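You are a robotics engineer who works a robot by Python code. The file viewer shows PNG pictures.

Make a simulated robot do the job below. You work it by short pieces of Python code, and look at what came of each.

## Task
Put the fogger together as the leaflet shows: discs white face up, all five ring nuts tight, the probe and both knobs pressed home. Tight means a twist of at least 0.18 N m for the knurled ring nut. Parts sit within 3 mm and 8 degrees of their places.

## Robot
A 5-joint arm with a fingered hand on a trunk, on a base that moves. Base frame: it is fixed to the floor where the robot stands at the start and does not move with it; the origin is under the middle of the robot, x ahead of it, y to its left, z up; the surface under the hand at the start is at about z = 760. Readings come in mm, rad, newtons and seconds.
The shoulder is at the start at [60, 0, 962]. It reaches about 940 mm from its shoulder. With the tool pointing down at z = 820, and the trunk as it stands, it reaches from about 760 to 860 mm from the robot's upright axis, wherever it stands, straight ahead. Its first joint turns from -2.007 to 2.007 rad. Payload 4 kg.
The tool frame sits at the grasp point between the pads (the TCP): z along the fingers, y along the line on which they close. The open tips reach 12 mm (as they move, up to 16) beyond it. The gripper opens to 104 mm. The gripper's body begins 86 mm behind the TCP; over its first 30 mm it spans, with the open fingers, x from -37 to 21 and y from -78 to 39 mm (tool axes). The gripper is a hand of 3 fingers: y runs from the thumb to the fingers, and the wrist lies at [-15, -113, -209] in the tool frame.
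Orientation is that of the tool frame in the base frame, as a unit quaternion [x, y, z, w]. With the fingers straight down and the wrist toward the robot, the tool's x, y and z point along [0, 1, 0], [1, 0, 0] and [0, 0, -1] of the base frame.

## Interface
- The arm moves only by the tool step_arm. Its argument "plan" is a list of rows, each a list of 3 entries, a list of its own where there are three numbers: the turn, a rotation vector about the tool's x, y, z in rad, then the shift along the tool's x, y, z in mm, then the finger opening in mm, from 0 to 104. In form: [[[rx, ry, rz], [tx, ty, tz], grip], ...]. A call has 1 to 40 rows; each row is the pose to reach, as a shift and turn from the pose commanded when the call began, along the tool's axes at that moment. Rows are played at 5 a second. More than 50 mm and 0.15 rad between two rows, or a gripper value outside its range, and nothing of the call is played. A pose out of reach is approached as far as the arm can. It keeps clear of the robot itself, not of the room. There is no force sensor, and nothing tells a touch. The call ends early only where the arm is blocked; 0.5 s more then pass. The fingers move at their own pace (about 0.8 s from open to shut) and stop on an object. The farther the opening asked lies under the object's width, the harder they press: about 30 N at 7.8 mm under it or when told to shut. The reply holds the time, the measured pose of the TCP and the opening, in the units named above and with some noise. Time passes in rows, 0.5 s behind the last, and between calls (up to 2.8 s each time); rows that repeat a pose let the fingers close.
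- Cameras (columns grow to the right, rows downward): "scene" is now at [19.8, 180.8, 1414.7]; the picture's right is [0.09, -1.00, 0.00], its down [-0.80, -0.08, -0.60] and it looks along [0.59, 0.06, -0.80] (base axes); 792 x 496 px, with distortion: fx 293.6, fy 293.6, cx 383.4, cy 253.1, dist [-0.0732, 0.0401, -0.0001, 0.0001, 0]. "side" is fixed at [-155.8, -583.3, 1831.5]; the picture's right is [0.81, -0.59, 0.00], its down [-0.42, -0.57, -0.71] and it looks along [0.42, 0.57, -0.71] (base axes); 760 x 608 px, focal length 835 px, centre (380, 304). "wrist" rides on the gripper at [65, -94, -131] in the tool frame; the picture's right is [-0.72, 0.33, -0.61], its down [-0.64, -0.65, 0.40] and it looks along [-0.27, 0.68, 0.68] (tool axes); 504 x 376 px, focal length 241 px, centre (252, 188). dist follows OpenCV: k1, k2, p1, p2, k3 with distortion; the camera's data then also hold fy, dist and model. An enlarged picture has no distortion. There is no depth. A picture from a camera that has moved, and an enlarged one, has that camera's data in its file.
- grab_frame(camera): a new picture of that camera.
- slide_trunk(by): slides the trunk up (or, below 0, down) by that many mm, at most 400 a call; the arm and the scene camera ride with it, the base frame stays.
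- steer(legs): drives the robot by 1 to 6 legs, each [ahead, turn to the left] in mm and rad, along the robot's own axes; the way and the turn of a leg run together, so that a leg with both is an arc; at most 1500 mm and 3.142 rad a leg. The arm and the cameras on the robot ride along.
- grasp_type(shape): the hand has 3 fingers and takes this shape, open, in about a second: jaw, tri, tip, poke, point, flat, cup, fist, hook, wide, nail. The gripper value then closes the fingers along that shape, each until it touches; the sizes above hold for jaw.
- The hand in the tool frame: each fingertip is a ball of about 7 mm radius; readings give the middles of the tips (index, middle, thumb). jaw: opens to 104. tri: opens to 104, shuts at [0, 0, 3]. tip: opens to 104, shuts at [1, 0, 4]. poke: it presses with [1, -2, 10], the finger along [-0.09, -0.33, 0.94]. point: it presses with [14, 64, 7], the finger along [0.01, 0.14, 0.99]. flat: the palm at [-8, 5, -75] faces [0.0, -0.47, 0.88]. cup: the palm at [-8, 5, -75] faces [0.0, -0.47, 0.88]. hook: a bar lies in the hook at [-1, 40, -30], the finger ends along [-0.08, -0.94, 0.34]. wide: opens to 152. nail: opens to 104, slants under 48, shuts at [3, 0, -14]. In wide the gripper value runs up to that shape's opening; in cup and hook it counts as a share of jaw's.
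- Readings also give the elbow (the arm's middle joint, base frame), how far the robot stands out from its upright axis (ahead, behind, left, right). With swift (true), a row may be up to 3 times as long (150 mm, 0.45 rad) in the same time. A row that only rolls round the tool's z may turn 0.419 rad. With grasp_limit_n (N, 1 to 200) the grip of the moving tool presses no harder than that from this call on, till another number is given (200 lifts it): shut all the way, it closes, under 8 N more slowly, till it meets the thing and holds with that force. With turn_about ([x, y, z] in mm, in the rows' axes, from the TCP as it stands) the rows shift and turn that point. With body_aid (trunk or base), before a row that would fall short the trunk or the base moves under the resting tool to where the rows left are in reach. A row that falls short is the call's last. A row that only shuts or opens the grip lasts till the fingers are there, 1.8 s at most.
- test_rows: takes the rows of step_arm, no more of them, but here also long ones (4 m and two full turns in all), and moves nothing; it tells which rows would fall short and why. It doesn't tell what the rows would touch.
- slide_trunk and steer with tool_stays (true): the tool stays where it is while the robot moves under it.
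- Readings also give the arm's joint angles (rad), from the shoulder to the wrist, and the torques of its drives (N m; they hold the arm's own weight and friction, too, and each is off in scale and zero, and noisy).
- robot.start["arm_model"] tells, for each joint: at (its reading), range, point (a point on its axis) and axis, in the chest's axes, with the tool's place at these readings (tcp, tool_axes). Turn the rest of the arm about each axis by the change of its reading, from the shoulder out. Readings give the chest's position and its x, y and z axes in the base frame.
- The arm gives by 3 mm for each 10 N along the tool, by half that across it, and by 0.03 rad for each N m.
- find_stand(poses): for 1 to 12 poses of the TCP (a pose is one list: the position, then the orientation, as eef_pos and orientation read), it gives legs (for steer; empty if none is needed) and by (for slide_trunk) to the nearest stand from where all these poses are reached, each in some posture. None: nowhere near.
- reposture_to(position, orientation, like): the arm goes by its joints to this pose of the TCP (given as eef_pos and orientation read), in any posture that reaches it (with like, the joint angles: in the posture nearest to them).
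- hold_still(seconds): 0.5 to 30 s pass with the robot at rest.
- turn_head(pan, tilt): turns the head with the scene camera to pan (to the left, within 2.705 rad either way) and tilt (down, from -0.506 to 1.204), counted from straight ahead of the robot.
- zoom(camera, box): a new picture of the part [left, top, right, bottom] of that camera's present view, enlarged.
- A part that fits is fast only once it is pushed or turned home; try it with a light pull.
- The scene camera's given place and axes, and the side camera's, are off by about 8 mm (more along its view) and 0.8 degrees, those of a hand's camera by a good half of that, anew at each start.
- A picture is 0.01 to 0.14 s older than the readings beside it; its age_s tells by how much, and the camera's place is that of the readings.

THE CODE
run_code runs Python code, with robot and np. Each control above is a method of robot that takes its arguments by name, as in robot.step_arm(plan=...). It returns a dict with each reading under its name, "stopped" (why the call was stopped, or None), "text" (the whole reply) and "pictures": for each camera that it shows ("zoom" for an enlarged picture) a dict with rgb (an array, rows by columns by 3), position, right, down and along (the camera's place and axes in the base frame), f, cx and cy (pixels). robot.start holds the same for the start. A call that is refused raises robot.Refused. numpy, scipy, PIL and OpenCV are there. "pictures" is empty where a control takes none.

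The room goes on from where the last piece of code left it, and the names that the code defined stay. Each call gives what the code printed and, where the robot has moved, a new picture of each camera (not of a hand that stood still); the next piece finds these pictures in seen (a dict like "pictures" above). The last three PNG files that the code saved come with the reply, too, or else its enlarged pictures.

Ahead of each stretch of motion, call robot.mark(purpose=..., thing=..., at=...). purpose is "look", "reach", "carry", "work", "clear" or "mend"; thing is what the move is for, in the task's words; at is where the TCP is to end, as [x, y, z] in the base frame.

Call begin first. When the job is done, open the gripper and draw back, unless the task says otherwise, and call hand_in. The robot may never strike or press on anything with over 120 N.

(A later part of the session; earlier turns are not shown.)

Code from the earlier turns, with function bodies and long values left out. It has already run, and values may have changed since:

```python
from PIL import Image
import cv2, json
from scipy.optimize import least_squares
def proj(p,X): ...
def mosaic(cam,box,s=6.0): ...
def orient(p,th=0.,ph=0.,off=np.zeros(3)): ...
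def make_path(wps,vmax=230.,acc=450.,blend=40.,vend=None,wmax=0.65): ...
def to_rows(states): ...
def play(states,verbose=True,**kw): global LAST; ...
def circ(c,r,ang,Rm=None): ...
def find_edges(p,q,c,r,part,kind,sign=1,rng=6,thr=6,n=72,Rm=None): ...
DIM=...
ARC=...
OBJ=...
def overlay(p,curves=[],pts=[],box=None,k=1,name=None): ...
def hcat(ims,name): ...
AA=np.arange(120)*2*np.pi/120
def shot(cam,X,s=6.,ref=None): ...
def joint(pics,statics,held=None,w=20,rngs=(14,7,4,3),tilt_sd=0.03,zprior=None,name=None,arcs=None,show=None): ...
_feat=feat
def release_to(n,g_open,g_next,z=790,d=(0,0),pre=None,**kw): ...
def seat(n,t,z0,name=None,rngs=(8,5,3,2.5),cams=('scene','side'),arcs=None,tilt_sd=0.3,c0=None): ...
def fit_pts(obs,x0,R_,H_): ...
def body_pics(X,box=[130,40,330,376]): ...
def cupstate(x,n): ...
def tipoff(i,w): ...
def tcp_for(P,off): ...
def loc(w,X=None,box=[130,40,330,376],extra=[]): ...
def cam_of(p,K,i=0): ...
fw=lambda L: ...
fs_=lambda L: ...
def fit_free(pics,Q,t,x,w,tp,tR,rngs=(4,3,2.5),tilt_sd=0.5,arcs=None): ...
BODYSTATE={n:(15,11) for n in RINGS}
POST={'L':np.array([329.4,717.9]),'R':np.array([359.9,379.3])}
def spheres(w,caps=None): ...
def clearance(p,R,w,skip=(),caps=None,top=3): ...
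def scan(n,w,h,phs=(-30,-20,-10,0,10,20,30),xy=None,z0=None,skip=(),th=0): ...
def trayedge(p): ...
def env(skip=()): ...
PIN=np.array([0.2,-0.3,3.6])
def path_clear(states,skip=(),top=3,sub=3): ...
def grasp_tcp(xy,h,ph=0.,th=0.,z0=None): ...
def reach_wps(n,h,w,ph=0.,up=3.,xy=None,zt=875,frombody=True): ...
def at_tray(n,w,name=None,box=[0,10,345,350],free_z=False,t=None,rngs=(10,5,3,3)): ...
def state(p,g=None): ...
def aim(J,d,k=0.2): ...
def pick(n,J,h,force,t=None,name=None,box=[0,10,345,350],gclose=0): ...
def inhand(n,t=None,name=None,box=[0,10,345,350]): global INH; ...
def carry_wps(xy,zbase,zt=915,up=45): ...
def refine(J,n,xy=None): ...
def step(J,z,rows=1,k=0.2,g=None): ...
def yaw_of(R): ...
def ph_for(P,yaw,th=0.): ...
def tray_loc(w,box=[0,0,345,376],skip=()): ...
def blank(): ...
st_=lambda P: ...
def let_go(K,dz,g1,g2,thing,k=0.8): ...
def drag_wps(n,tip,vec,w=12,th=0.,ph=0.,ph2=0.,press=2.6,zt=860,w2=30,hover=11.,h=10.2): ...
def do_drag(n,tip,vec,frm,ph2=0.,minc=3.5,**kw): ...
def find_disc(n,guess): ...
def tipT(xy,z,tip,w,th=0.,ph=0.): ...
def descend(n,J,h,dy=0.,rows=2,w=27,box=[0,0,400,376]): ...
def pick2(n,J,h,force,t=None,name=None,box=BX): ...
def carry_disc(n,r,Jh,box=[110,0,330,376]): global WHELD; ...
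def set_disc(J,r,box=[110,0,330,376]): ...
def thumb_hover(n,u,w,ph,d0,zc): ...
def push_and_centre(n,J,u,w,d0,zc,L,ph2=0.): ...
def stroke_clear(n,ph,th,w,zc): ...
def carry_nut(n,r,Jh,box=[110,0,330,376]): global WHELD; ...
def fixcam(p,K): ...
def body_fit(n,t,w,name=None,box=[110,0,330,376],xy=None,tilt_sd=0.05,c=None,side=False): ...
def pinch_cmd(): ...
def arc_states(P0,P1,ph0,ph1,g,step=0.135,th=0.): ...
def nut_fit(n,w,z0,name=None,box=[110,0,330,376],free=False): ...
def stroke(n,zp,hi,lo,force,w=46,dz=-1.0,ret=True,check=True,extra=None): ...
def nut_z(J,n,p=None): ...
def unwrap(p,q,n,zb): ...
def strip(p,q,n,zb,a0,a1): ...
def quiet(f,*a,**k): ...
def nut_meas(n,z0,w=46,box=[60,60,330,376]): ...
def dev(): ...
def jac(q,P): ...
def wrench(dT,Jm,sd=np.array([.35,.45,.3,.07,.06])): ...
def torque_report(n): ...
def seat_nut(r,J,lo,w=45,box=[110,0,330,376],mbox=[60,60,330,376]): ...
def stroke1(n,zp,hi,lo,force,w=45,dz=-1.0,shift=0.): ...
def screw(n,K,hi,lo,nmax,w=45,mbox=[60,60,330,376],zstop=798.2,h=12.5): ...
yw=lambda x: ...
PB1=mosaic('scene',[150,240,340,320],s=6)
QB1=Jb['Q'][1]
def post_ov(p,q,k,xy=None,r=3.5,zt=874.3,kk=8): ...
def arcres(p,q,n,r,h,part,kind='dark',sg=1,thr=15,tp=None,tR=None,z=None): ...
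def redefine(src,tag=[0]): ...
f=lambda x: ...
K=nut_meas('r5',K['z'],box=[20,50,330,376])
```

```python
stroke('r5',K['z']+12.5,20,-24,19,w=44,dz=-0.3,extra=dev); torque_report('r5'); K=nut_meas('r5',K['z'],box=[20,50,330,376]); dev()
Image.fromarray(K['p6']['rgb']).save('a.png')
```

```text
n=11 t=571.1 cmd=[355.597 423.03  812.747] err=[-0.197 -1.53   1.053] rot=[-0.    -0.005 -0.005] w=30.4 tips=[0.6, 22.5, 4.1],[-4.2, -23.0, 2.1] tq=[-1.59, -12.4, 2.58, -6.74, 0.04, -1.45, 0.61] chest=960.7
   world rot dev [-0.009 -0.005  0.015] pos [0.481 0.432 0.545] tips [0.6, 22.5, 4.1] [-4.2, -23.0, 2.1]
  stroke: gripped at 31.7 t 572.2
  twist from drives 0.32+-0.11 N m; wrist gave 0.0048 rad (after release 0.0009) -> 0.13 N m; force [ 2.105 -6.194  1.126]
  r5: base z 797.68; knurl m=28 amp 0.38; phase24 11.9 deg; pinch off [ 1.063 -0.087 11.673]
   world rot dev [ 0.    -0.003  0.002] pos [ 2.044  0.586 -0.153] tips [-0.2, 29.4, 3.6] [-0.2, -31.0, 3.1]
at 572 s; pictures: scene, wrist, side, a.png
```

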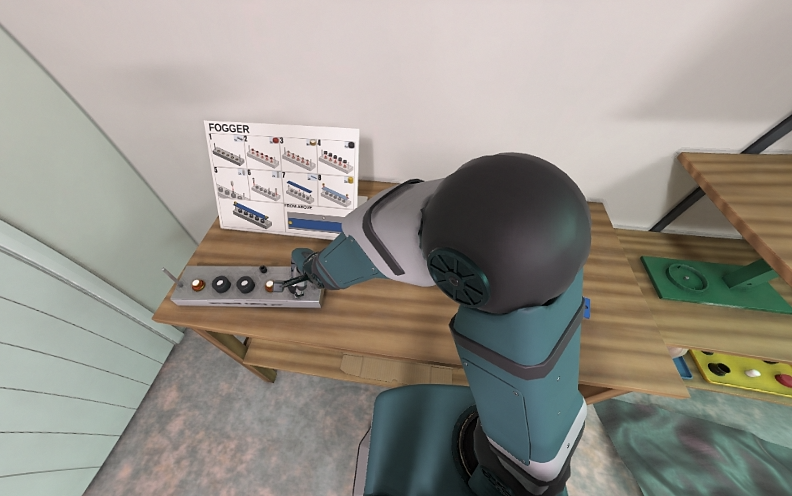

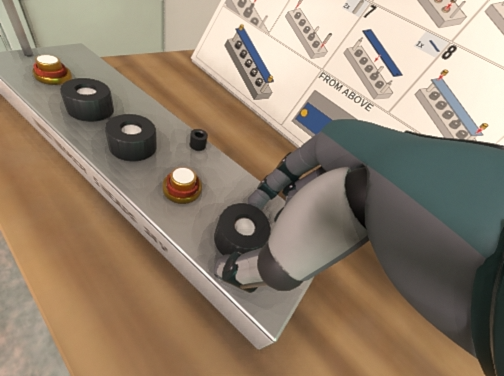

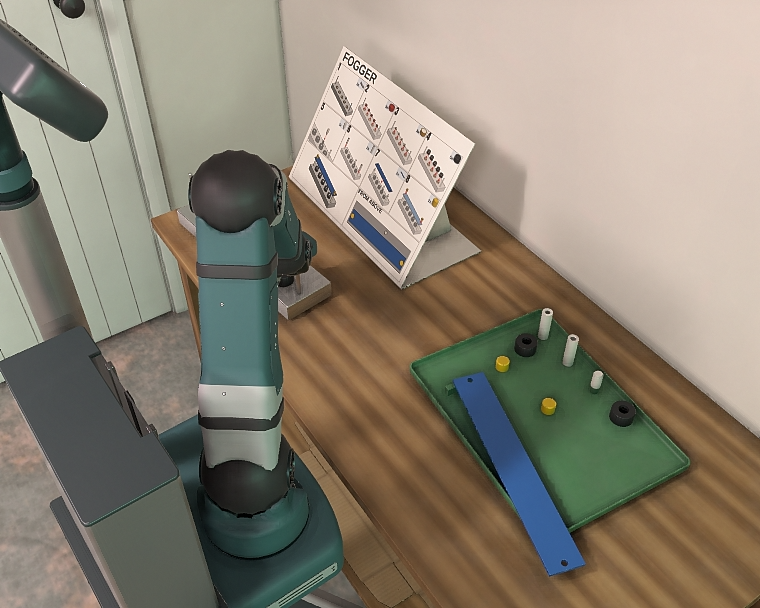

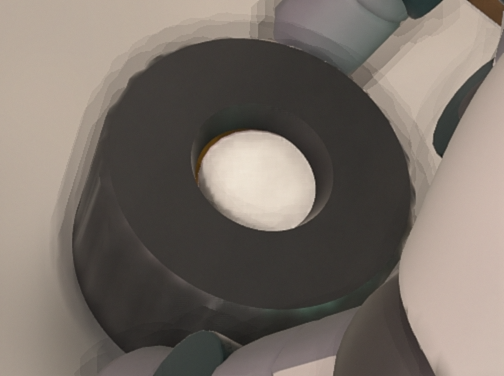

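```python
OBJ['n5']=dict(t='nuts',xy=OBJ['r5']['xy'].copy(),z=797.92); BODYSTATE['r5']=(19,21)
for w,h in((46,16),(44,17)): scan('nB',w,h,phs=(-40,-35,-30,-25,-20,-10,0))
for w,h in((46,19.3),(44,19.3),(44,18),(44,17)): scan('nE',w,h,phs=(-50,-45,-40,-35,-30,-20,20,30,40))
for th in (-15,-10,10,15):
    print('th',th,end=' '); scan('nE',44,18,phs=(-45,-40,-35,-30,-20,0),th=th)
pe=shot('side',np.r_[OBJ['nE']['xy'],775]); ps=shot('scene',np.r_[OBJ['nE']['xy'],775]); hcat([Image.fromarray(pe['rgb']),Image.fromarray(ps['rgb'])],'a.png')
```

```text
nB w46: -40:8.7 kA#7 | -35:9.0 kA#7 | -30:9.3 kA#7 | -25:9.5 tA#0 | -20:5.6 tA#1 | -10:-6.1 tA#3 | 0:-12.8 tA#4 | 
nB w44: -40:9.3 kA#7 | -35:9.7 kA#7 | -30:10.1 kA#7 | -25:9.8 tA#0 | -20:5.9 tA#1 | -10:-6.0 tA#3 | 0:-12.7 tA#4 | 
nE w46: -50:5.0 rimB#0 | -45:4.1 rimB#0 | -40:3.1 rimB#0 | -35:2.0 rimB#0 | -30:0.8 rimB#0 | -20:-1.4 rimB#0 | 20:-2.6 rimB#0 | 30:-1.9 rimB#0 | 40:-0.5 rimB#0 | 
nE w44: -50:5.5 rimB#0 | -45:4.6 rimB#0 | -40:3.6 rimB#0 | -35:2.5 rimB#0 | -30:1.4 rimB#0 | -20:-0.9 rimB#0 | 20:-2.5 rimB#0 | 30:-1.4 rimB#0 | 40:0.1 rimB#0 | 
nE w44: -50:5.1 rimB#0 | -45:4.1 rimB#0 | -40:3.1 rimB#0 | -35:2.0 rimB#0 | -30:0.7 rimB#0 | -20:-1.8 rimB#0 | 20:-3.7 rimB#0 | 30:-2.4 rimB#0 | 40:-0.6 rimB#0 | 
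nE w44: -50:4.8 rimB#0 | -45:3.9 rimB#0 | -40:2.8 rimB#0 | -35:1.6 rimB#0 | -30:0.3 rimB#0 | -20:-2.3 rimB#0 | 20:-4.5 rimB#0 | 30:-2.9 rimB#0 | 40:-1.0 rimB#0 | 
th -15 nE w44: -45:7.4 rimB#0 | -40:6.7 rimB#0 | -35:6.0 rimB#0 | -30:5.4 rimB#0 | -20:4.4 rimB#0 | 0:3.7 rimB#0 | 
th -10 nE w44: -45:5.7 rimB#0 | -40:4.9 rimB#0 | -35:4.0 rimB#0 | -30:3.3 rimB#0 | -20:2.0 rimB#0 | 0:1.2 rimB#0 | 
th 10 nE w44: -45:6.1 rimB#0 | -40:5.2 rimB#0 | -35:4.1 rimB#0 | -30:2.7 rimB#0 | -20:-1.0 rimB#0 | 0:-6.6 rimB#0 | 
th 15 nE w44: -45:7.9 rimB#0 | -40:7.2 rimB#0 | -35:6.2 rimB#0 | -30:4.9 rimB#0 | -20:0.4 rimB#0 | 0:-7.4 rimB#0 |
at 572 s; pictures: a.png
```

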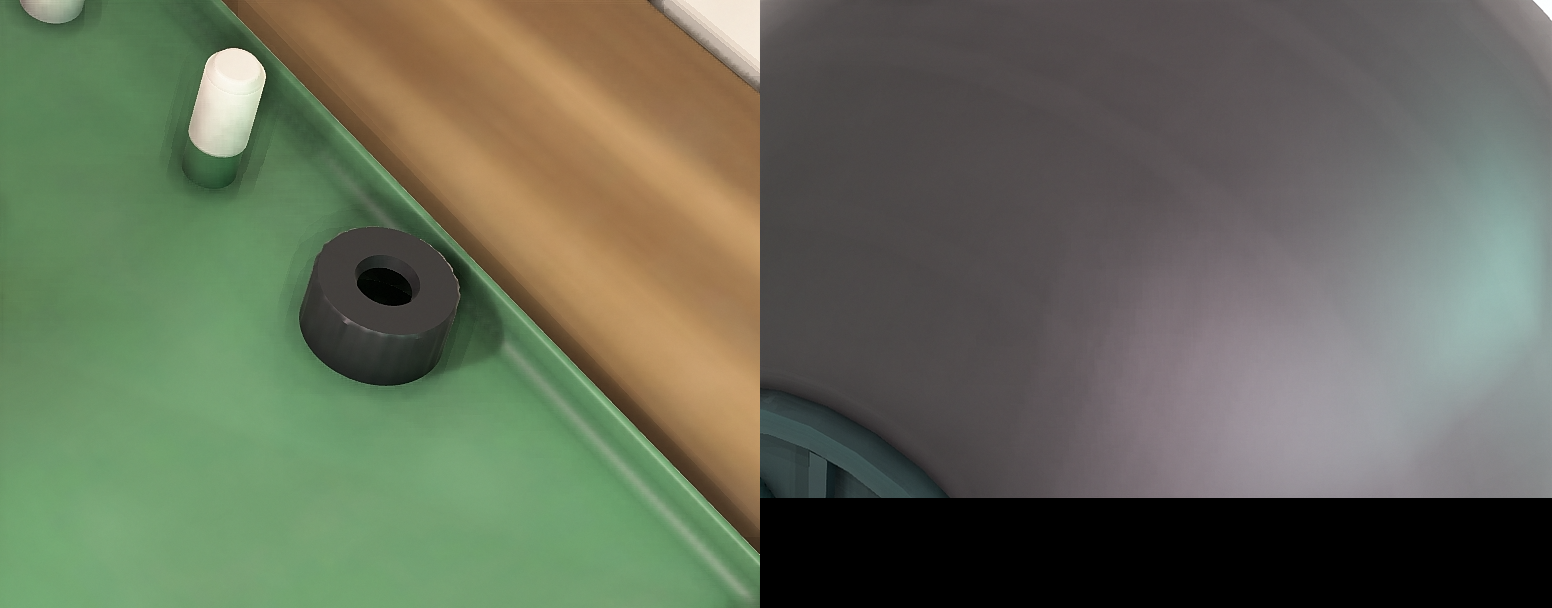

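```python
for r in('r1','r4'):
  for ph in (-55,-50,-45,-40,-36,-30,-20,-10,-5,0,3,6,10,15,20,30,40,45,50):
    a=stroke_clear(r,np.radians(ph),0,44,807.3); print(r,ph,a[0],a[1],a[2],round(a[3],1),'| closed',stroke_clear(r,np.radians(ph),0,33,807.3)[0])
blank()
```

```text
r1 -55 (-0.1, 'r2', 11) 8.8 2.2 17.3 | closed (-0.1, 'r2', 11)
r1 -50 (2.1, 'r2', 12) 8.8 2.2 19.2 | closed (2.1, 'r2', 12)
r1 -45 (4.9, 'r2', 12) 8.6 2.3 21.5 | closed (4.9, 'r2', 12)
r1 -40 (8.4, 'r2', 12) 8.5 2.3 24.3 | closed (8.4, 'r2', 12)
r1 -36 (11.4, 'r2', 12) 8.4 2.4 26.8 | closed (11.4, 'r2', 12)
r1 -30 (15.0, 'r2', 7) 8.4 2.4 31.4 | closed (14.5, 'r2', 7)
r1 -20 (12.8, 'r2', 7) 8.3 2.5 40.9 | closed (12.8, 'r2', 7)
r1 -10 (10.1, 'r2', 7) 8.3 2.6 52.9 | closed (10.8, 'r2', 7)
r1 -5 (8.8, 'r2', 7) 8.3 2.6 59.6 | closed (9.7, 'r2', 7)
r1 0 (2.8, 'L', 3) 8.3 2.6 66.6 | closed (2.9, 'L', 3)
r1 3 (-2.2, 'L', 3) 8.3 2.6 70.9 | closed (-1.9, 'L', 3)
r1 6 (-6.9, 'L', 3) 8.3 2.6 75.1 | closed (-6.4, 'L', 3)
r1 10 (-9.7, 'L', 4) 8.3 2.6 80.5 | closed (-8.8, 'L', 4)
r1 15 (-8.0, 'L', 3) 8.4 2.6 86.9 | closed (-7.2, 'L', 3)
r1 20 (-1.8, 'L', 3) 8.4 2.6 92.8 | closed (-1.6, 'L', 3)
r1 30 (0.1, 'r2', 6) 8.5 2.6 102.6 | closed (2.4, 'r2', 7)
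r1 40 (-3.4, 'r2', 7) 8.8 2.6 110.0 | closed (-0.8, 'r2', 7)
r1 45 (-5.2, 'r2', 7) 8.9 2.6 113.0 | closed (-2.2, 'r2', 7)
r1 50 (-6.7, 'r2', 7) 9.0 2.5 115.4 | closed (-3.3, 'r2', 7)
r4 -55 (-9.7, 'R', 17) 8.8 2.2 7.7 | closed (-9.7, 'R', 17)
r4 -50 (-8.9, 'R', 17) 8.8 2.2 9.6 | closed (-8.9, 'R', 17)
r4 -45 (-5.7, 'R', 17) 8.6 2.3 12.0 | closed (-5.7, 'R', 17)
r4 -40 (-0.5, 'R', 18) 8.5 2.3 14.8 | closed (-0.5, 'R', 18)
r4 -36 (3.0, 'R', 18) 8.4 2.4 17.3 | closed (3.0, 'R', 18)
r4 -30 (9.9, 'R', 18) 8.4 2.4 21.9 | closed (9.9, 'R', 18)
r4 -20 (11.5, 'sock', 0) 8.3 2.5 31.5 | closed (15.2, 'sock', 1)
r4 -10 (10.7, 'sock', 0) 8.3 2.6 43.7 | closed (13.8, 'sock', 1)
r4 -5 (11.7, 'sock', 1) 8.3 2.6 50.5 | closed (13.6, 'r5', 7)
r4 0 (10.2, 'r3', 1) 8.3 2.6 57.7 | closed (11.9, 'r3', 1)
r4 3 (7.5, 'r3', 1) 8.3 2.6 62.0 | closed (9.6, 'r3', 1)
r4 6 (5.3, 'r3', 1) 8.3 2.6 66.2 | closed (7.7, 'r3', 1)
r4 10 (3.0, 'r3', 1) 8.3 2.6 71.8 | closed (5.9, 'r3', 1)
r4 15 (1.4, 'r3', 1) 8.4 2.6 78.3 | closed (4.7, 'r3', 1)
r4 20 (1.4, 'r3', 1) 8.4 2.6 84.3 | closed (4.5, 'r3', 2)
r4 30 (1.8, 'r5', 6) 8.5 2.6 94.3 | closed (5.1, 'r5', 8)
r4 40 (-0.6, 'r5', 7) 8.8 2.6 101.9 | closed (2.1, 'r5', 7)
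r4 45 (-2.2, 'r5', 7) 8.9 2.6 104.9 | closed (0.8, 'r5', 7)
r4 50 (-3.6, 'r5', 7) 9.0 2.5 107.4 | closed (-0.4, 'r5', 7)
at 572 s; pictures: a.png
```

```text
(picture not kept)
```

```python
ph=np.radians(-37); R_=orient(np.r_[OBJ['nE']['xy'],780],0,ph,PIN); xyE=OBJ['nE']['xy']-1.2*R_[:2,1]
st=make_path(reach_wps('nE',18,45,ph,up=5,xy=xyE)); print(len(st),path_clear(st,skip=('nE','r5')))
print(robot.test_rows(plan=to_rows(st)[0])['text'][:30])
robot.mark(purpose='reach',thing='ring nut',at=[638.0,-137.0,782])
play(st); J=at_tray('nE',45,'a.png')
print(clearance(J['tp'],J['tR'],45,skip=('nE',)))
```

```text
22 [(5.4, 'rimB', 0), (6.0, 'R', 11), (30.4, 'probe', 6)]
every row is in reach
fingerti
n=22 t=577.0 cmd=[ 635.792 -138.729  786.047] err=[-0.292  0.929 -0.847] rot=[-0.002 -0.001 -0.004] w=44.4 tips=[-0.2, 29.4, 3.6],[0.0, -30.7, 3.1] tq=[0.79, -14.85, 2.55, -5.56, 0.09, -1.16, 0.18] chest=962.2
  fit {'wr:tB': (19, 0.04), 'wr:H': (20, 0.56), 'sc:H': (13, 0.08)}
  true TCP [ 635.353 -137.873  787.041] - cmd [-0.438  0.857  0.994] rot [-0.002 -0.002 -0.002]
  held [ 638.766 -137.469  764.381] +- [0.47  0.628 0.199] tilt [-0. -0.] +- [0.003 0.003] in tool [-11.174   1.523  19.952]
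[(6.5, 'rimB', 0), (30.0, 'probe', 6), (56.8, 'kB', 7)]
at 577 s; pictures: scene, wrist, side, a.png
```

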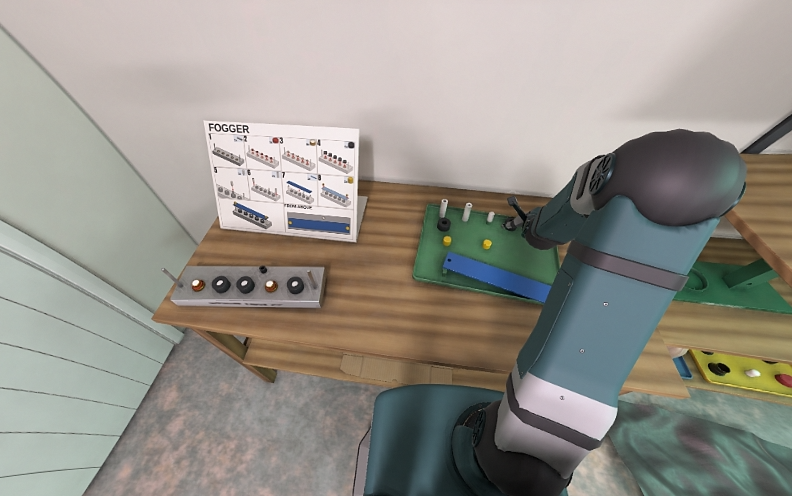

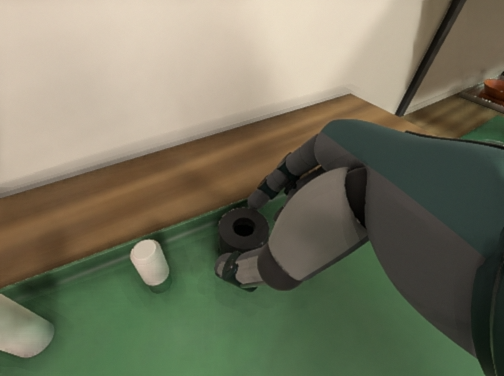

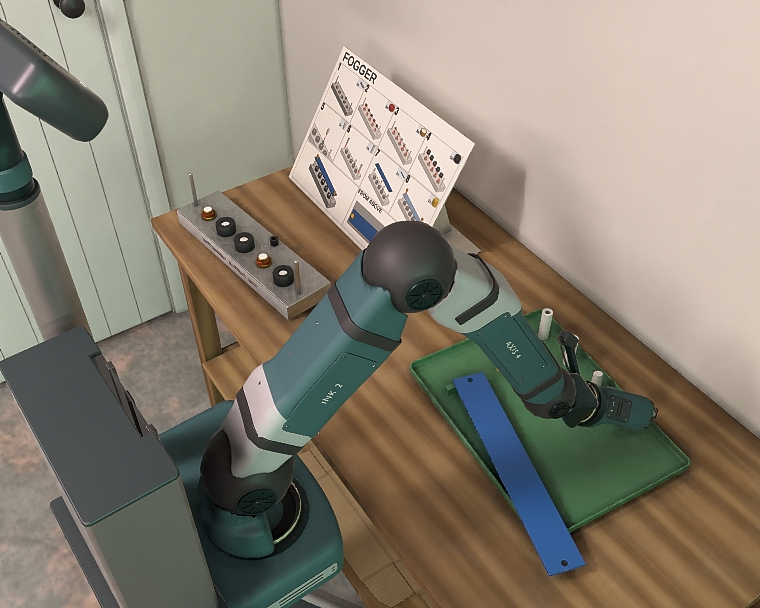

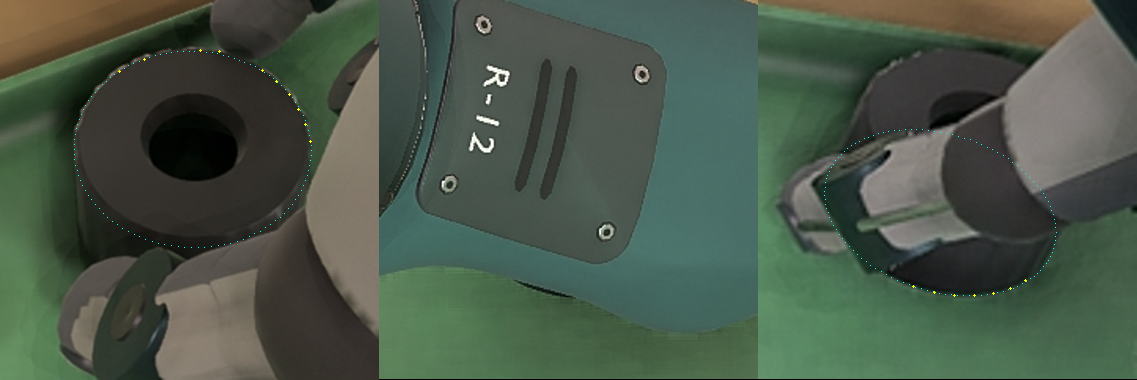

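```python
PWp=mosaic('wrist',[0,190,290,376],s=5); PSp=shot('scene',np.r_[OBJ['probe']['xy'],790])
Jp=joint([PWp,mosaic('scene',[425,190,530,260],s=6)],dict(wrist=['tB','nE'],scene=['tA','tB','kA','kB','nB']),w=45,rngs=(12,6,3))
QWp,QSp=Jp['Q']; PSp=Jp['pics'][1]
print(Jp['tp']+Jp['tR']@PIN-np.r_[OBJ['nE']['xy'],DIM['floor']])
ims=[]
for p,q in((PWp,QWp),(PSp,QSp)):
    m=proj(q,np.r_[OBJ['probe']['xy'],787]); hh=32*p['f']/((np.r_[OBJ['probe']['xy'],787]-q['position'])@q['along'])
    ims.append(overlay(p,[(proj(q,circ(np.r_[OBJ['probe']['xy'],z],r,AA)),'red') for z,r in((764.4,8),(778.4,8),(806.4,8))],box=(m[0]-hh,m[1]-hh,m[0]+hh,m[1]+hh),k=330/hh))
hcat(ims,'a.png')
```

```text
fit {'wr:tB': (35, 0.17), 'wr:nE': (24, 1.32), 'sc:tA': (72, 0.09), 'sc:tB': (71, 0.07), 'sc:kA': (72, 0.16), 'sc:kB': (72, 0.17), 'sc:nB': (67, 0.28)}
  true TCP [ 635.251 -137.862  787.048] - cmd [-0.541  0.867  1.002] rot [-0.002 -0.002 -0.002]
[-1.715  1.248 19.897]
at 577 s; pictures: a.png
```

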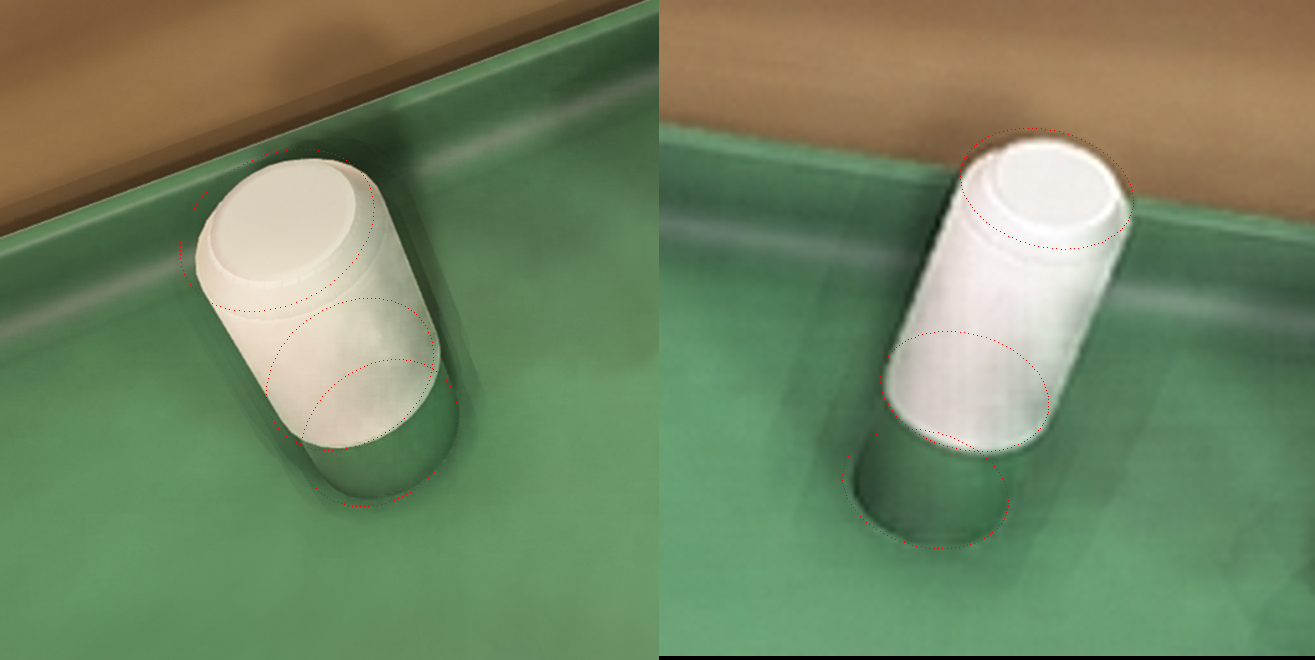

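```python
x=np.r_[OBJ['probe']['xy'],8,778.4,5.6,807.4]
for rng in (12,6,4):
    ED=[]
    for p,q in((PWp,QWp),(PSp,QSp)):
        ED.append((q,find_edges(p,q,np.r_[x[:2],x[3]],x[2],'near','white',1,rng,20),0))
        ED.append((q,find_edges(p,q,np.r_[x[:2],x[5]],x[4],'farc','white',1,rng,20),1))
    f=lambda x: np.concatenate([np.sum((proj(q,circ(np.r_[x[:2],x[3+2*j]],x[2+2*j],e['ang']))-e['E'])*e['N'],1) for q,e,j in ED])
    s=least_squares(f,x,loss='soft_l1',f_scale=0.3); x=s.x; print(x,np.median(np.abs(s.fun)),[len(e['ang']) for q,e,j in ED])
ims=[]
for p,q in((PWp,QWp),(PSp,QSp)):
    m=proj(q,np.r_[x[:2],790]); hh=26*p['f']/((np.r_[x[:2],790]-q['position'])@q['along'])
    ims.append(overlay(p,[(proj(q,circ(np.r_[x[:2],z],r,AA)),'red') for z,r in((x[3],x[2]),(x[3]+26,x[2]),(x[5],x[4]))],box=(m[0]-hh,m[1]-hh,m[0]+hh,m[1]+hh),k=280/hh))
hcat(ims,'b.png'); PRB=x.copy()
J2=dict(Jp); J2['c']=np.r_[OBJ['nE']['xy']-0.7*R_[:2,1],DIM['floor']]
Jh=pick('nE',J2,17.5,10,name='a.png',box=[0,100,345,376])
```

```text
[644.733 -73.237   8.047 778.245   6.718 806.185] 0.17976234695655627 [35, 25, 35, 25]
[644.659 -73.252   8.04  778.301   7.242 805.616] 0.20145386918108024 [35, 25, 35, 25]
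[644.651 -73.252   8.038 778.312   7.402 805.409] 0.23493738235422107 [35, 25, 35, 25]
n=2 t=578.4 cmd=[ 636.904 -139.346  780.15 ] err=[-1.604 -0.454 -0.05 ] rot=[-0.002 -0.001 -0.002] w=34.1 tips=[-0.4, 23.1, 3.5],[-0.6, -23.9, 1.4] tq=[1.37, -15.21, 2.94, -5.73, 0.0, -1.04, 0.19] chest=962.2
  fit {'wr:tB': (34, 0.12), 'wr:H': (25, 0.76), 'sc:H': (18, 0.44)}
  true TCP [ 636.408 -138.828  780.149] - cmd [-0.496  0.518 -0.001] rot [-0.001  0.    -0.004]
  held [ 638.126 -136.677  767.709] +- [1.175 0.646 1.336] tilt [-0.006  0.005] +- [0.026 0.026] in tool [-5.383 -0.844 11.518]
  grip: lateral 0.31 h 13.28
at 578 s; pictures: scene, wrist, side, b.png, a.png
```

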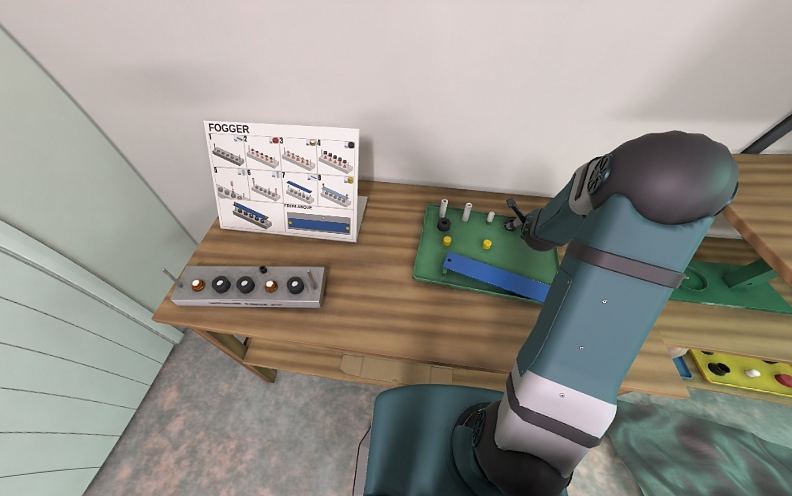

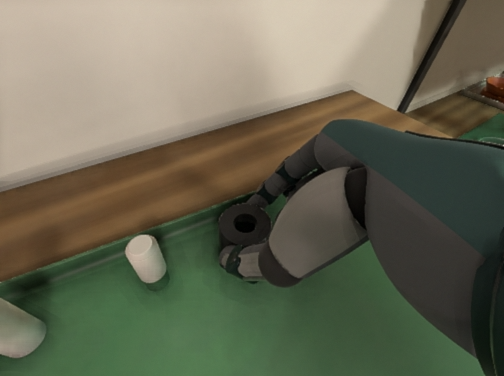

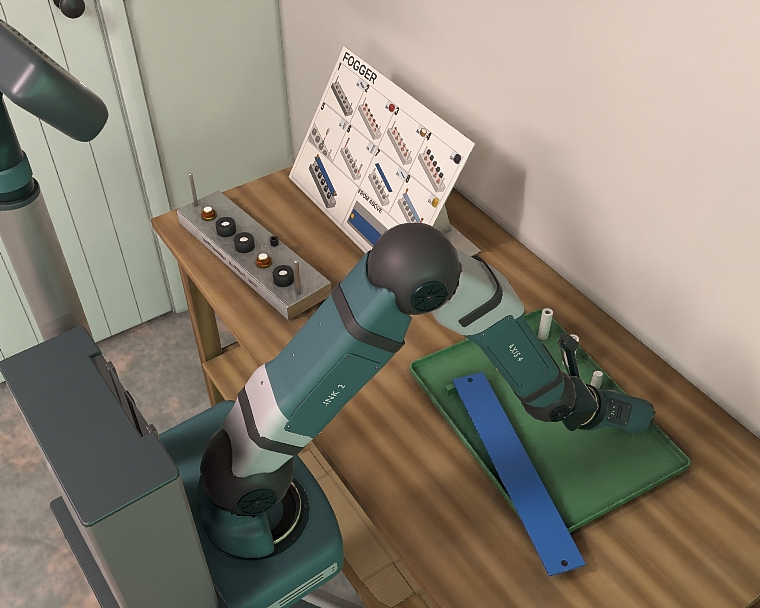

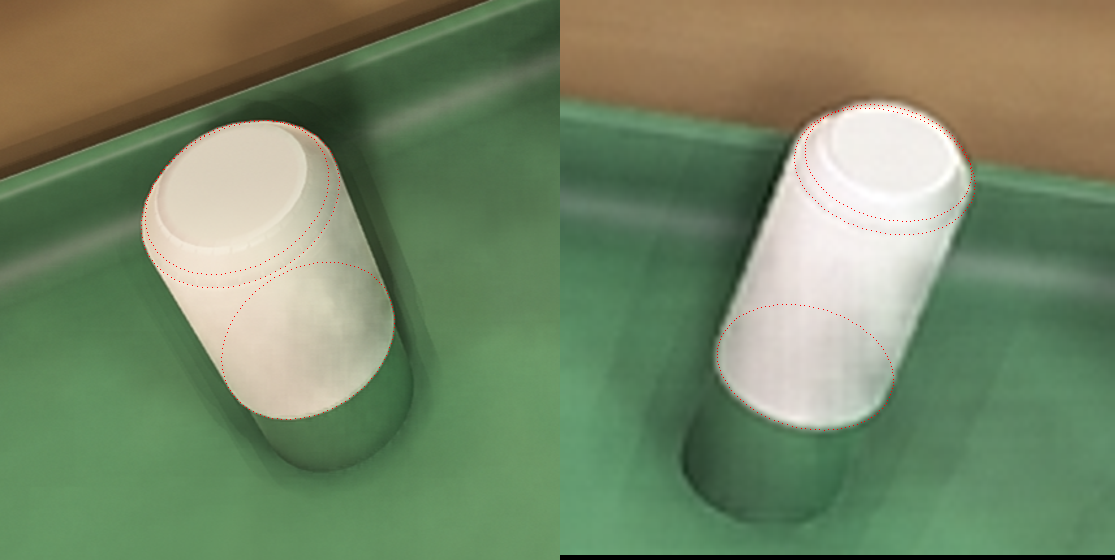

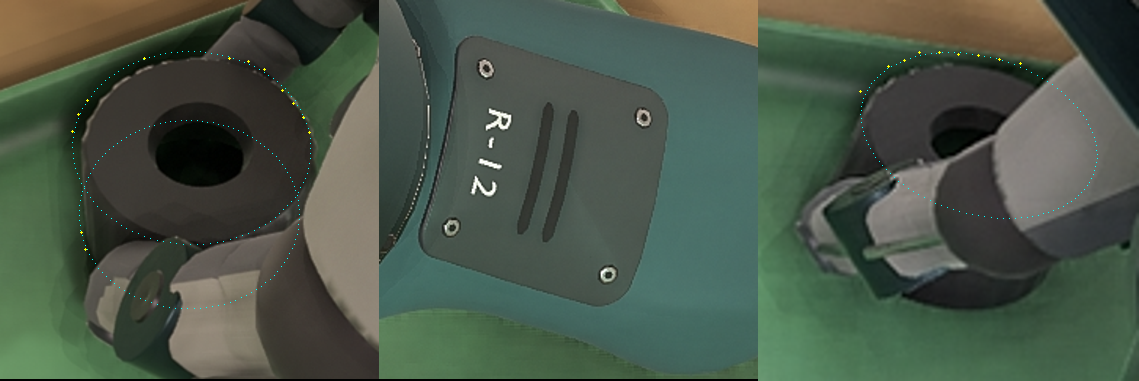

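```python
_feat0=_feat
def _feat(p,kind):
    if kind=='nogreen':
        if '_ng' not in p:
            a=cv2.GaussianBlur(p['rgb'].astype(np.float32),(0,0),1.0); p['_ng']=-300*np.clip((a[...,1]-0.5*(a[...,0]+a[...,2]))/(a.mean(2)+12),-0.05,0.3)
        return p['_ng']
    return _feat0(p,kind)
ARC['nutg']=[('nutR','nutH','far','nogreen',1,15),('nutR','zero','near','nogreen',1,15)]
OBJ['nE']['xy']=np.array([638.5,-137.4]); Jh=inhand('nE','nutg','a.png',box=[0,100,345,376])
```

```text
  fit {'wr:tB': (35, 0.16), 'wr:H': (34, 0.38), 'sc:H': (26, 0.16)}
  true TCP [ 636.443 -138.732  779.856] - cmd [-0.461  0.614 -0.294] rot [-0.001  0.    -0.003]
  held [ 637.837 -137.415  765.576] +- [0.988 0.507 1.155] tilt [ 0.005 -0.003] +- [0.021 0.02 ] in tool [-7.084 -0.339 12.542]
  grip: lateral -0.43 h 15.13
at 578 s; pictures: a.png
```

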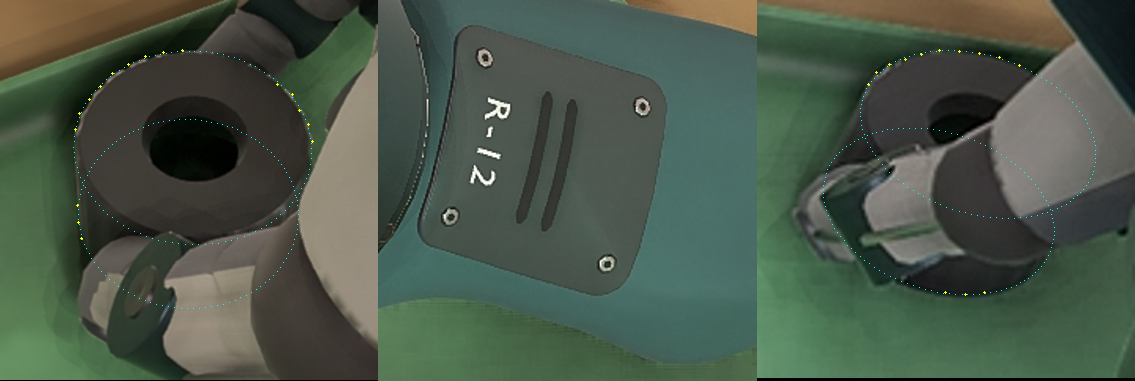

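```python
Jh2=at_tray('nE',34,None,box=[0,100,345,376],t='nutg')
INH=(Jh2['tR'].T@(Jh2['c']-Jh2['tp']),Jh2['tR'].T); print(INH[0])
OBJ['probe']['xy']=PRB[:2].copy()
STAT=['r4','w4','n2','n3','n5','sock']
BX1=[60,60,504,376]
J=carry_nut('nE','r1',Jh,box=BX1)
```

```text
fit {'wr:tB': (35, 0.17), 'wr:H': (32, 0.51), 'sc:H': (27, 0.16)}
  true TCP [ 636.516 -138.724  779.85 ] - cmd [-0.388  0.622 -0.301] rot [-0.001  0.    -0.003]
  held [ 638.712 -137.917  764.409] +- [0.448 0.462 0.197] tilt [ 0. -0.] +- [0.003 0.003] in tool [-7.483  0.531 13.697]
[-7.483  0.531 13.697]
[(5.7, 'rimB', 0), (21.4, 'r2', 12), (32.0, 'probe', 6)]
n=29 t=584.6 cmd=[333.641 669.25  825.442] err=[-0.341  0.65  -0.042] rot=[ 0.001 -0.001  0.   ] w=32.3 tips=[-0.4, 23.1, 3.5],[0.5, -24.3, 2.8] tq=[0.95, -20.34, 2.99, -6.97, 0.01, -1.09, 0.13] chest=962.2
  fit {'wr:n2': (29, 0.1), 'wr:n3': (32, 0.22), 'wr:sock': (7, 0.63)}
  true TCP [334.93  669.537 825.519] - cmd [1.289 0.287 0.076] rot [-0.002 -0.    -0.002]
  fit {'wr:n2': (29, 0.15), 'wr:n3': (32, 0.19), 'wr:sock': (7, 0.63), 'wr:H': (43, 0.3), 'sc:n2': (31, 0.08), 'sc:n3': (31, 0.08), 'sc:H': (19, 0.23)}
  true TCP [334.882 669.55  825.711] - cmd [1.241 0.299 0.269] rot [-0.003 -0.    -0.002]
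  held [334.295 672.019 810.301] +- [0.467 0.634 0.781] tilt [ 0.047 -0.007] +- [0.023 0.026] in tool [-7.293  0.509 13.8  ]
  base at [334.296 672.019 810.3  ] => shift [-0.68   0.099] slip [ 0.19  -0.021  0.104] tilt [ 2.67  -0.374]
at 585 s; pictures: scene, wrist, side, a.png
```

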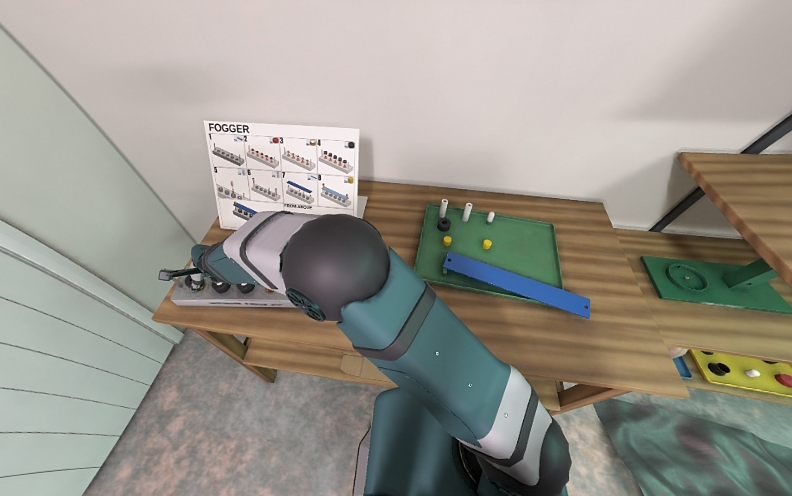

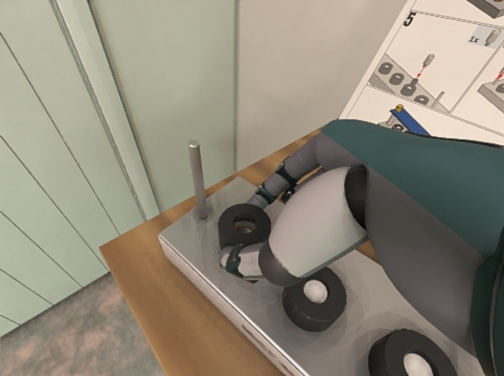

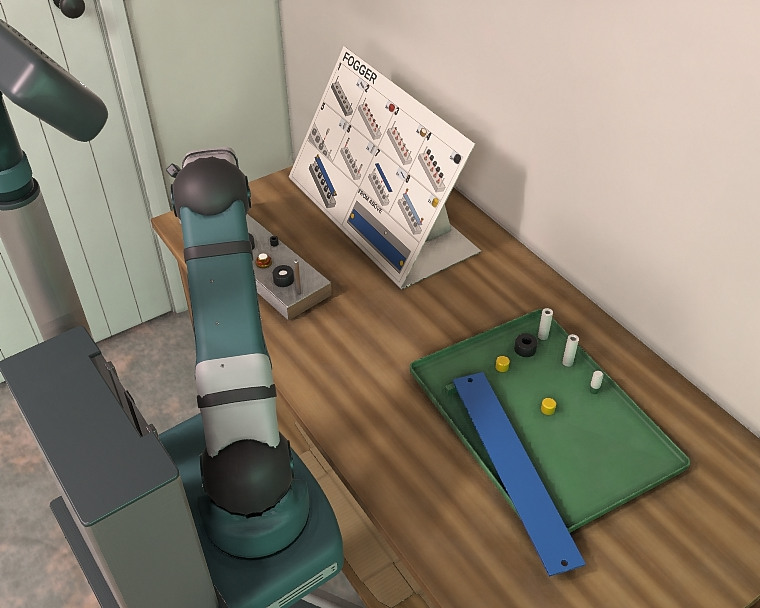

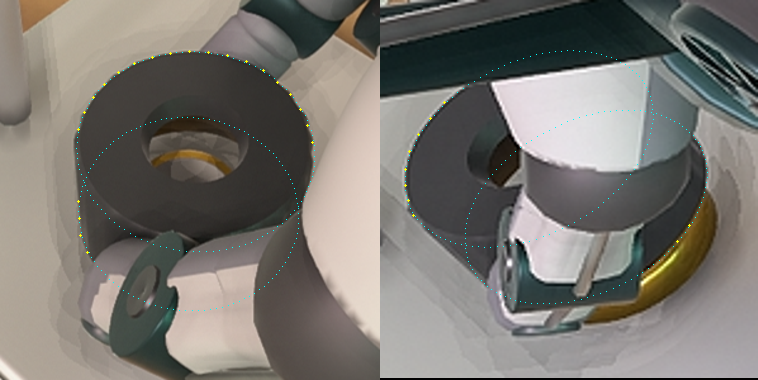

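```python
p=J['pics'][0]; q=J['Q'][0]
ims=[]
for xy,z,r in((POST['L'],874.3,3.0),(POST['L'],873.3,4.0),(POST['L'],797.3,4.0)):
    m=proj(q,np.r_[xy,z]); hh=9*p['f']/((np.r_[xy,z]-q['position'])@q['along'])
    ims.append(overlay(p,[(proj(q,circ(np.r_[xy,z],r,AA)),'red')],box=(m[0]-hh,m[1]-hh,m[0]+hh,m[1]+hh),k=170/hh))
for xy,z,r in((POST['L'],874.3,3.0),(POST['R'],874.3,3.0)):
    m=proj(QB1,np.r_[xy,z]); hh=9*PB1['f']/((np.r_[xy,z]-QB1['position'])@QB1['along'])
    ims.append(overlay(PB1,[(proj(QB1,circ(np.r_[xy,z],r,AA)),'red'),(proj(QB1,circ(np.r_[xy,z-1],4,AA)),'blue')],box=(m[0]-hh,m[1]-hh,m[0]+hh,m[1]+hh),k=170/hh))
hcat(ims,'a.png')
```

```text
at 585 s; pictures: a.png
```

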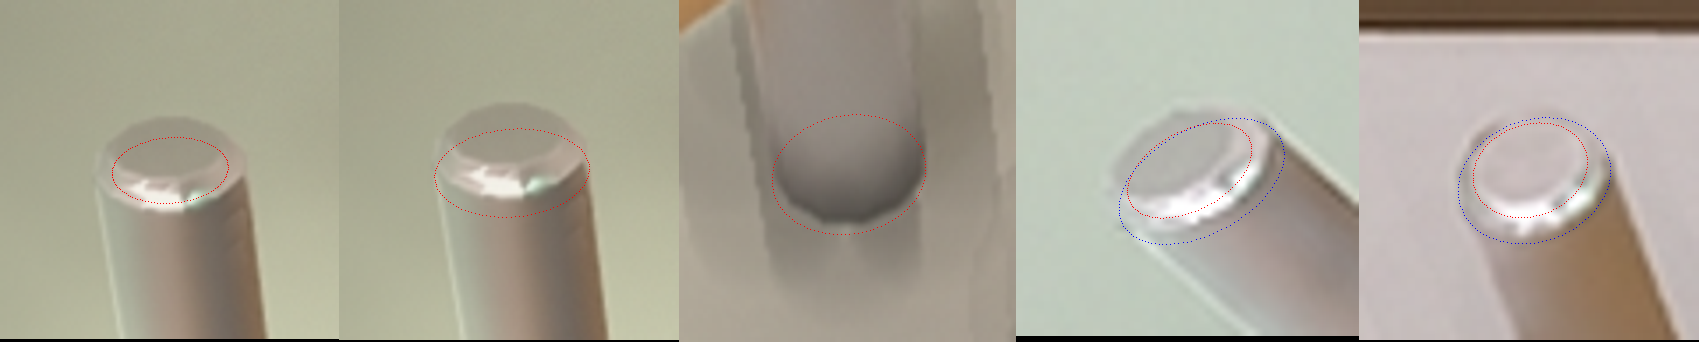

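```python
POST={'L':np.array([329.52,717.95]),'R':np.array([359.77,379.29])}
DIM.update(postR=3.9,postRt=3.05,postH=78.0)
ARC['post']=[('postR','zero','near','dark',1,8),('postRt','postH','farc','lum',0,3)]
for k in 'LR': OBJ['p'+k]=dict(t='post',xy=POST[k].copy(),z=797.3)
STAT=['n2','n3','pL']
J=body_fit('r1','nut',35,box=BX1)
p=J['pics'][0]; q=J['Q'][0]; ims=[]
for xy,z,r in((POST['L'],875.3,3.05),(POST['L'],797.3,3.9)):
    m=proj(q,np.r_[xy,z]); hh=9*p['f']/((np.r_[xy,z]-q['position'])@q['along'])
    ims.append(overlay(p,[(proj(q,circ(np.r_[xy,z],r,AA)),'red')],[(e['E'],'yellow') for j,n,e in J['ED'] if j==0 and n=='pL'],box=(m[0]-hh,m[1]-hh,m[0]+hh,m[1]+hh),k=170/hh))
hcat(ims,'a.png')
```

```text
fit {'wr:n2': (29, 0.3), 'wr:n3': (32, 0.19), 'wr:pL': (60, 0.31)}
  true TCP [334.888 669.54  825.5  ] - cmd [1.247 0.29  0.058] rot [-0.    -0.    -0.001]
  fit {'wr:n2': (29, 0.33), 'wr:n3': (32, 0.21), 'wr:pL': (60, 0.28), 'wr:H': (43, 0.32), 'sc:n2': (32, 0.09), 'sc:n3': (31, 0.13), 'sc:pL': (35, 0.25), 'sc:H': (20, 0.31)}
  true TCP [334.893 669.565 825.492] - cmd [1.252 0.314 0.049] rot [ 0.    -0.    -0.001]
  held [334.107 671.844 810.358] +- [0.436 0.581 0.763] tilt [ 0.047 -0.004] +- [0.023 0.026] in tool [-7.193  0.3   13.528]
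  base at [334.221 671.954 810.121] => shift [-0.605  0.164] slip [ 0.186 -0.079  0.05 ] tilt [ 2.667 -0.246]
at 585 s; pictures: a.png
```

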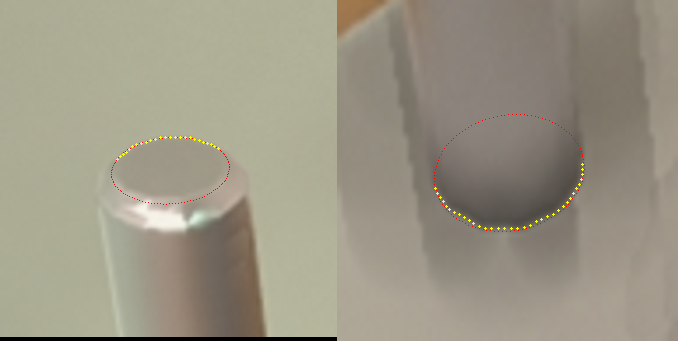

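```python
K=seat_nut('r1',J,-42,w=44,box=BX1,mbox=BX1)
Image.fromarray(K['p6']['rgb']).save('a.png')
```

```text
n=1 t=585.1 cmd=[333.186 669.357 819.731] err=[ 0.614  1.443 -0.631] rot=[ 0.    -0.001  0.001] w=32.3 tips=[-0.4, 23.1, 3.5],[0.5, -24.3, 2.8] tq=[0.67, -19.75, 2.68, -7.21, 0.04, -1.18, 0.25] chest=962.2
  fit {'wr:n2': (27, 0.23), 'wr:n3': (32, 0.18), 'wr:pL': (60, 0.34)}
  true TCP [334.855 670.816 820.046] - cmd [1.669 1.459 0.315] rot [-0.001  0.    -0.002]
  fit {'wr:n2': (27, 0.29), 'wr:n3': (32, 0.21), 'wr:pL': (60, 0.33), 'wr:H': (42, 0.33), 'sc:n2': (28, 0.07), 'sc:n3': (32, 0.2), 'sc:pL': (34, 0.31), 'sc:H': (15, 0.33)}
  true TCP [334.859 670.834 820.032] - cmd [1.673 1.477 0.3  ] rot [-0.     0.    -0.001]
  held [333.927 673.023 805.102] +- [0.432 0.58  0.772] tilt [ 0.051 -0.002] +- [0.026 0.028] in tool [-7.093  0.122 13.35 ]
  base at [334.126 673.217 804.687] => shift [-0.511 -1.098] slip [ 0.208 -0.144  0.036] tilt [ 2.906 -0.12 ]
n=1 t=585.7 cmd=[332.793 668.347 819.524] err=[ 1.107 -0.247 -1.424] rot=[ 0.    -0.001  0.001] w=32.3 tips=[-0.4, 23.1, 3.5],[0.5, -24.3, 2.8] tq=[1.0, -19.88, 2.89, -7.35, 0.02, -1.03, 0.19] chest=962.2
  fit {'wr:n2': (26, 0.3), 'wr:n3': (34, 0.14), 'wr:pL': (60, 0.3)}
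  true TCP [334.15  668.727 819.703] - cmd [1.357 0.38  0.179] rot [-0.001 -0.    -0.001]
  fit {'wr:n2': (26, 0.3), 'wr:n3': (34, 0.18), 'wr:pL': (60, 0.31), 'wr:H': (42, 0.33), 'sc:n2': (27, 0.06), 'sc:n3': (30, 0.17), 'sc:pL': (35, 0.23), 'sc:H': (18, 0.32)}
  true TCP [334.15  668.739 819.687] - cmd [1.358 0.392 0.163] rot [-0. -0. -0.]
  held [333.289 671.022 804.648] +- [0.427 0.574 0.767] tilt [ 0.055 -0.008] +- [0.025 0.028] in tool [-7.11   0.231 13.473]
  base at [333.438 671.166 804.338] => shift [0.177 0.952] slip [ 0.238 -0.102  0.062] tilt [ 3.138 -0.45 ]
n=1 t=586.3 cmd=[333.056 669.278 814.452] err=[ 0.744 -0.178  1.348] rot=[ 0.    -0.001  0.001] w=32.3 tips=[0.5, 22.1, 4.2],[-0.1, -23.2, 3.2] tq=[0.33, -17.87, 2.66, -6.11, -0.02, -0.53, 0.11] chest=962.3
  fit {'wr:n2': (25, 0.31), 'wr:n3': (34, 0.16), 'wr:pL': (60, 0.32)}
  true TCP [334.468 669.221 815.981] - cmd [ 1.412 -0.057  1.529] rot [-0.001  0.001 -0.001]
  fit {'wr:n2': (25, 0.32), 'wr:n3': (34, 0.18), 'wr:pL': (60, 0.32), 'wr:H': (45, 0.51), 'sc:n2': (26, 0.07), 'sc:n3': (29, 0.11), 'sc:pL': (57, 0.2), 'sc:H': (14, 0.32)}
  true TCP [334.482 669.239 815.963] - cmd [ 1.426 -0.039  1.511] rot [-0.001  0.001 -0.   ]
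  held [333.868 672.712 800.98 ] +- [0.448 0.585 0.783] tilt [ 0.04  -0.005] +- [0.028 0.029] in tool [-6.327  0.976 13.998]
  base at [333.851 672.695 801.016] => shift [-0.235 -0.577] slip [1.172 0.422 0.268] tilt [ 2.273 -0.29 ]
n=3 t=587.9 cmd=[333.041 668.999 814.539] err=[ 0.859 -1.099 -0.239] rot=[-0.    -0.002 -0.002] w=42.9 tips=[-0.4, 28.9, 4.3],[0.5, -28.5, 2.9] tq=[0.69, -19.55, 2.92, -6.83, 0.01, -1.13, 0.11] chest=962.2
  r1: base z 801.64; knurl m=24 amp 0.31; phase24 1.9 deg; pinch off [-1.027 -0.952 10.689]
at 588 s; pictures: scene, wrist, side, b.png, a.png
```

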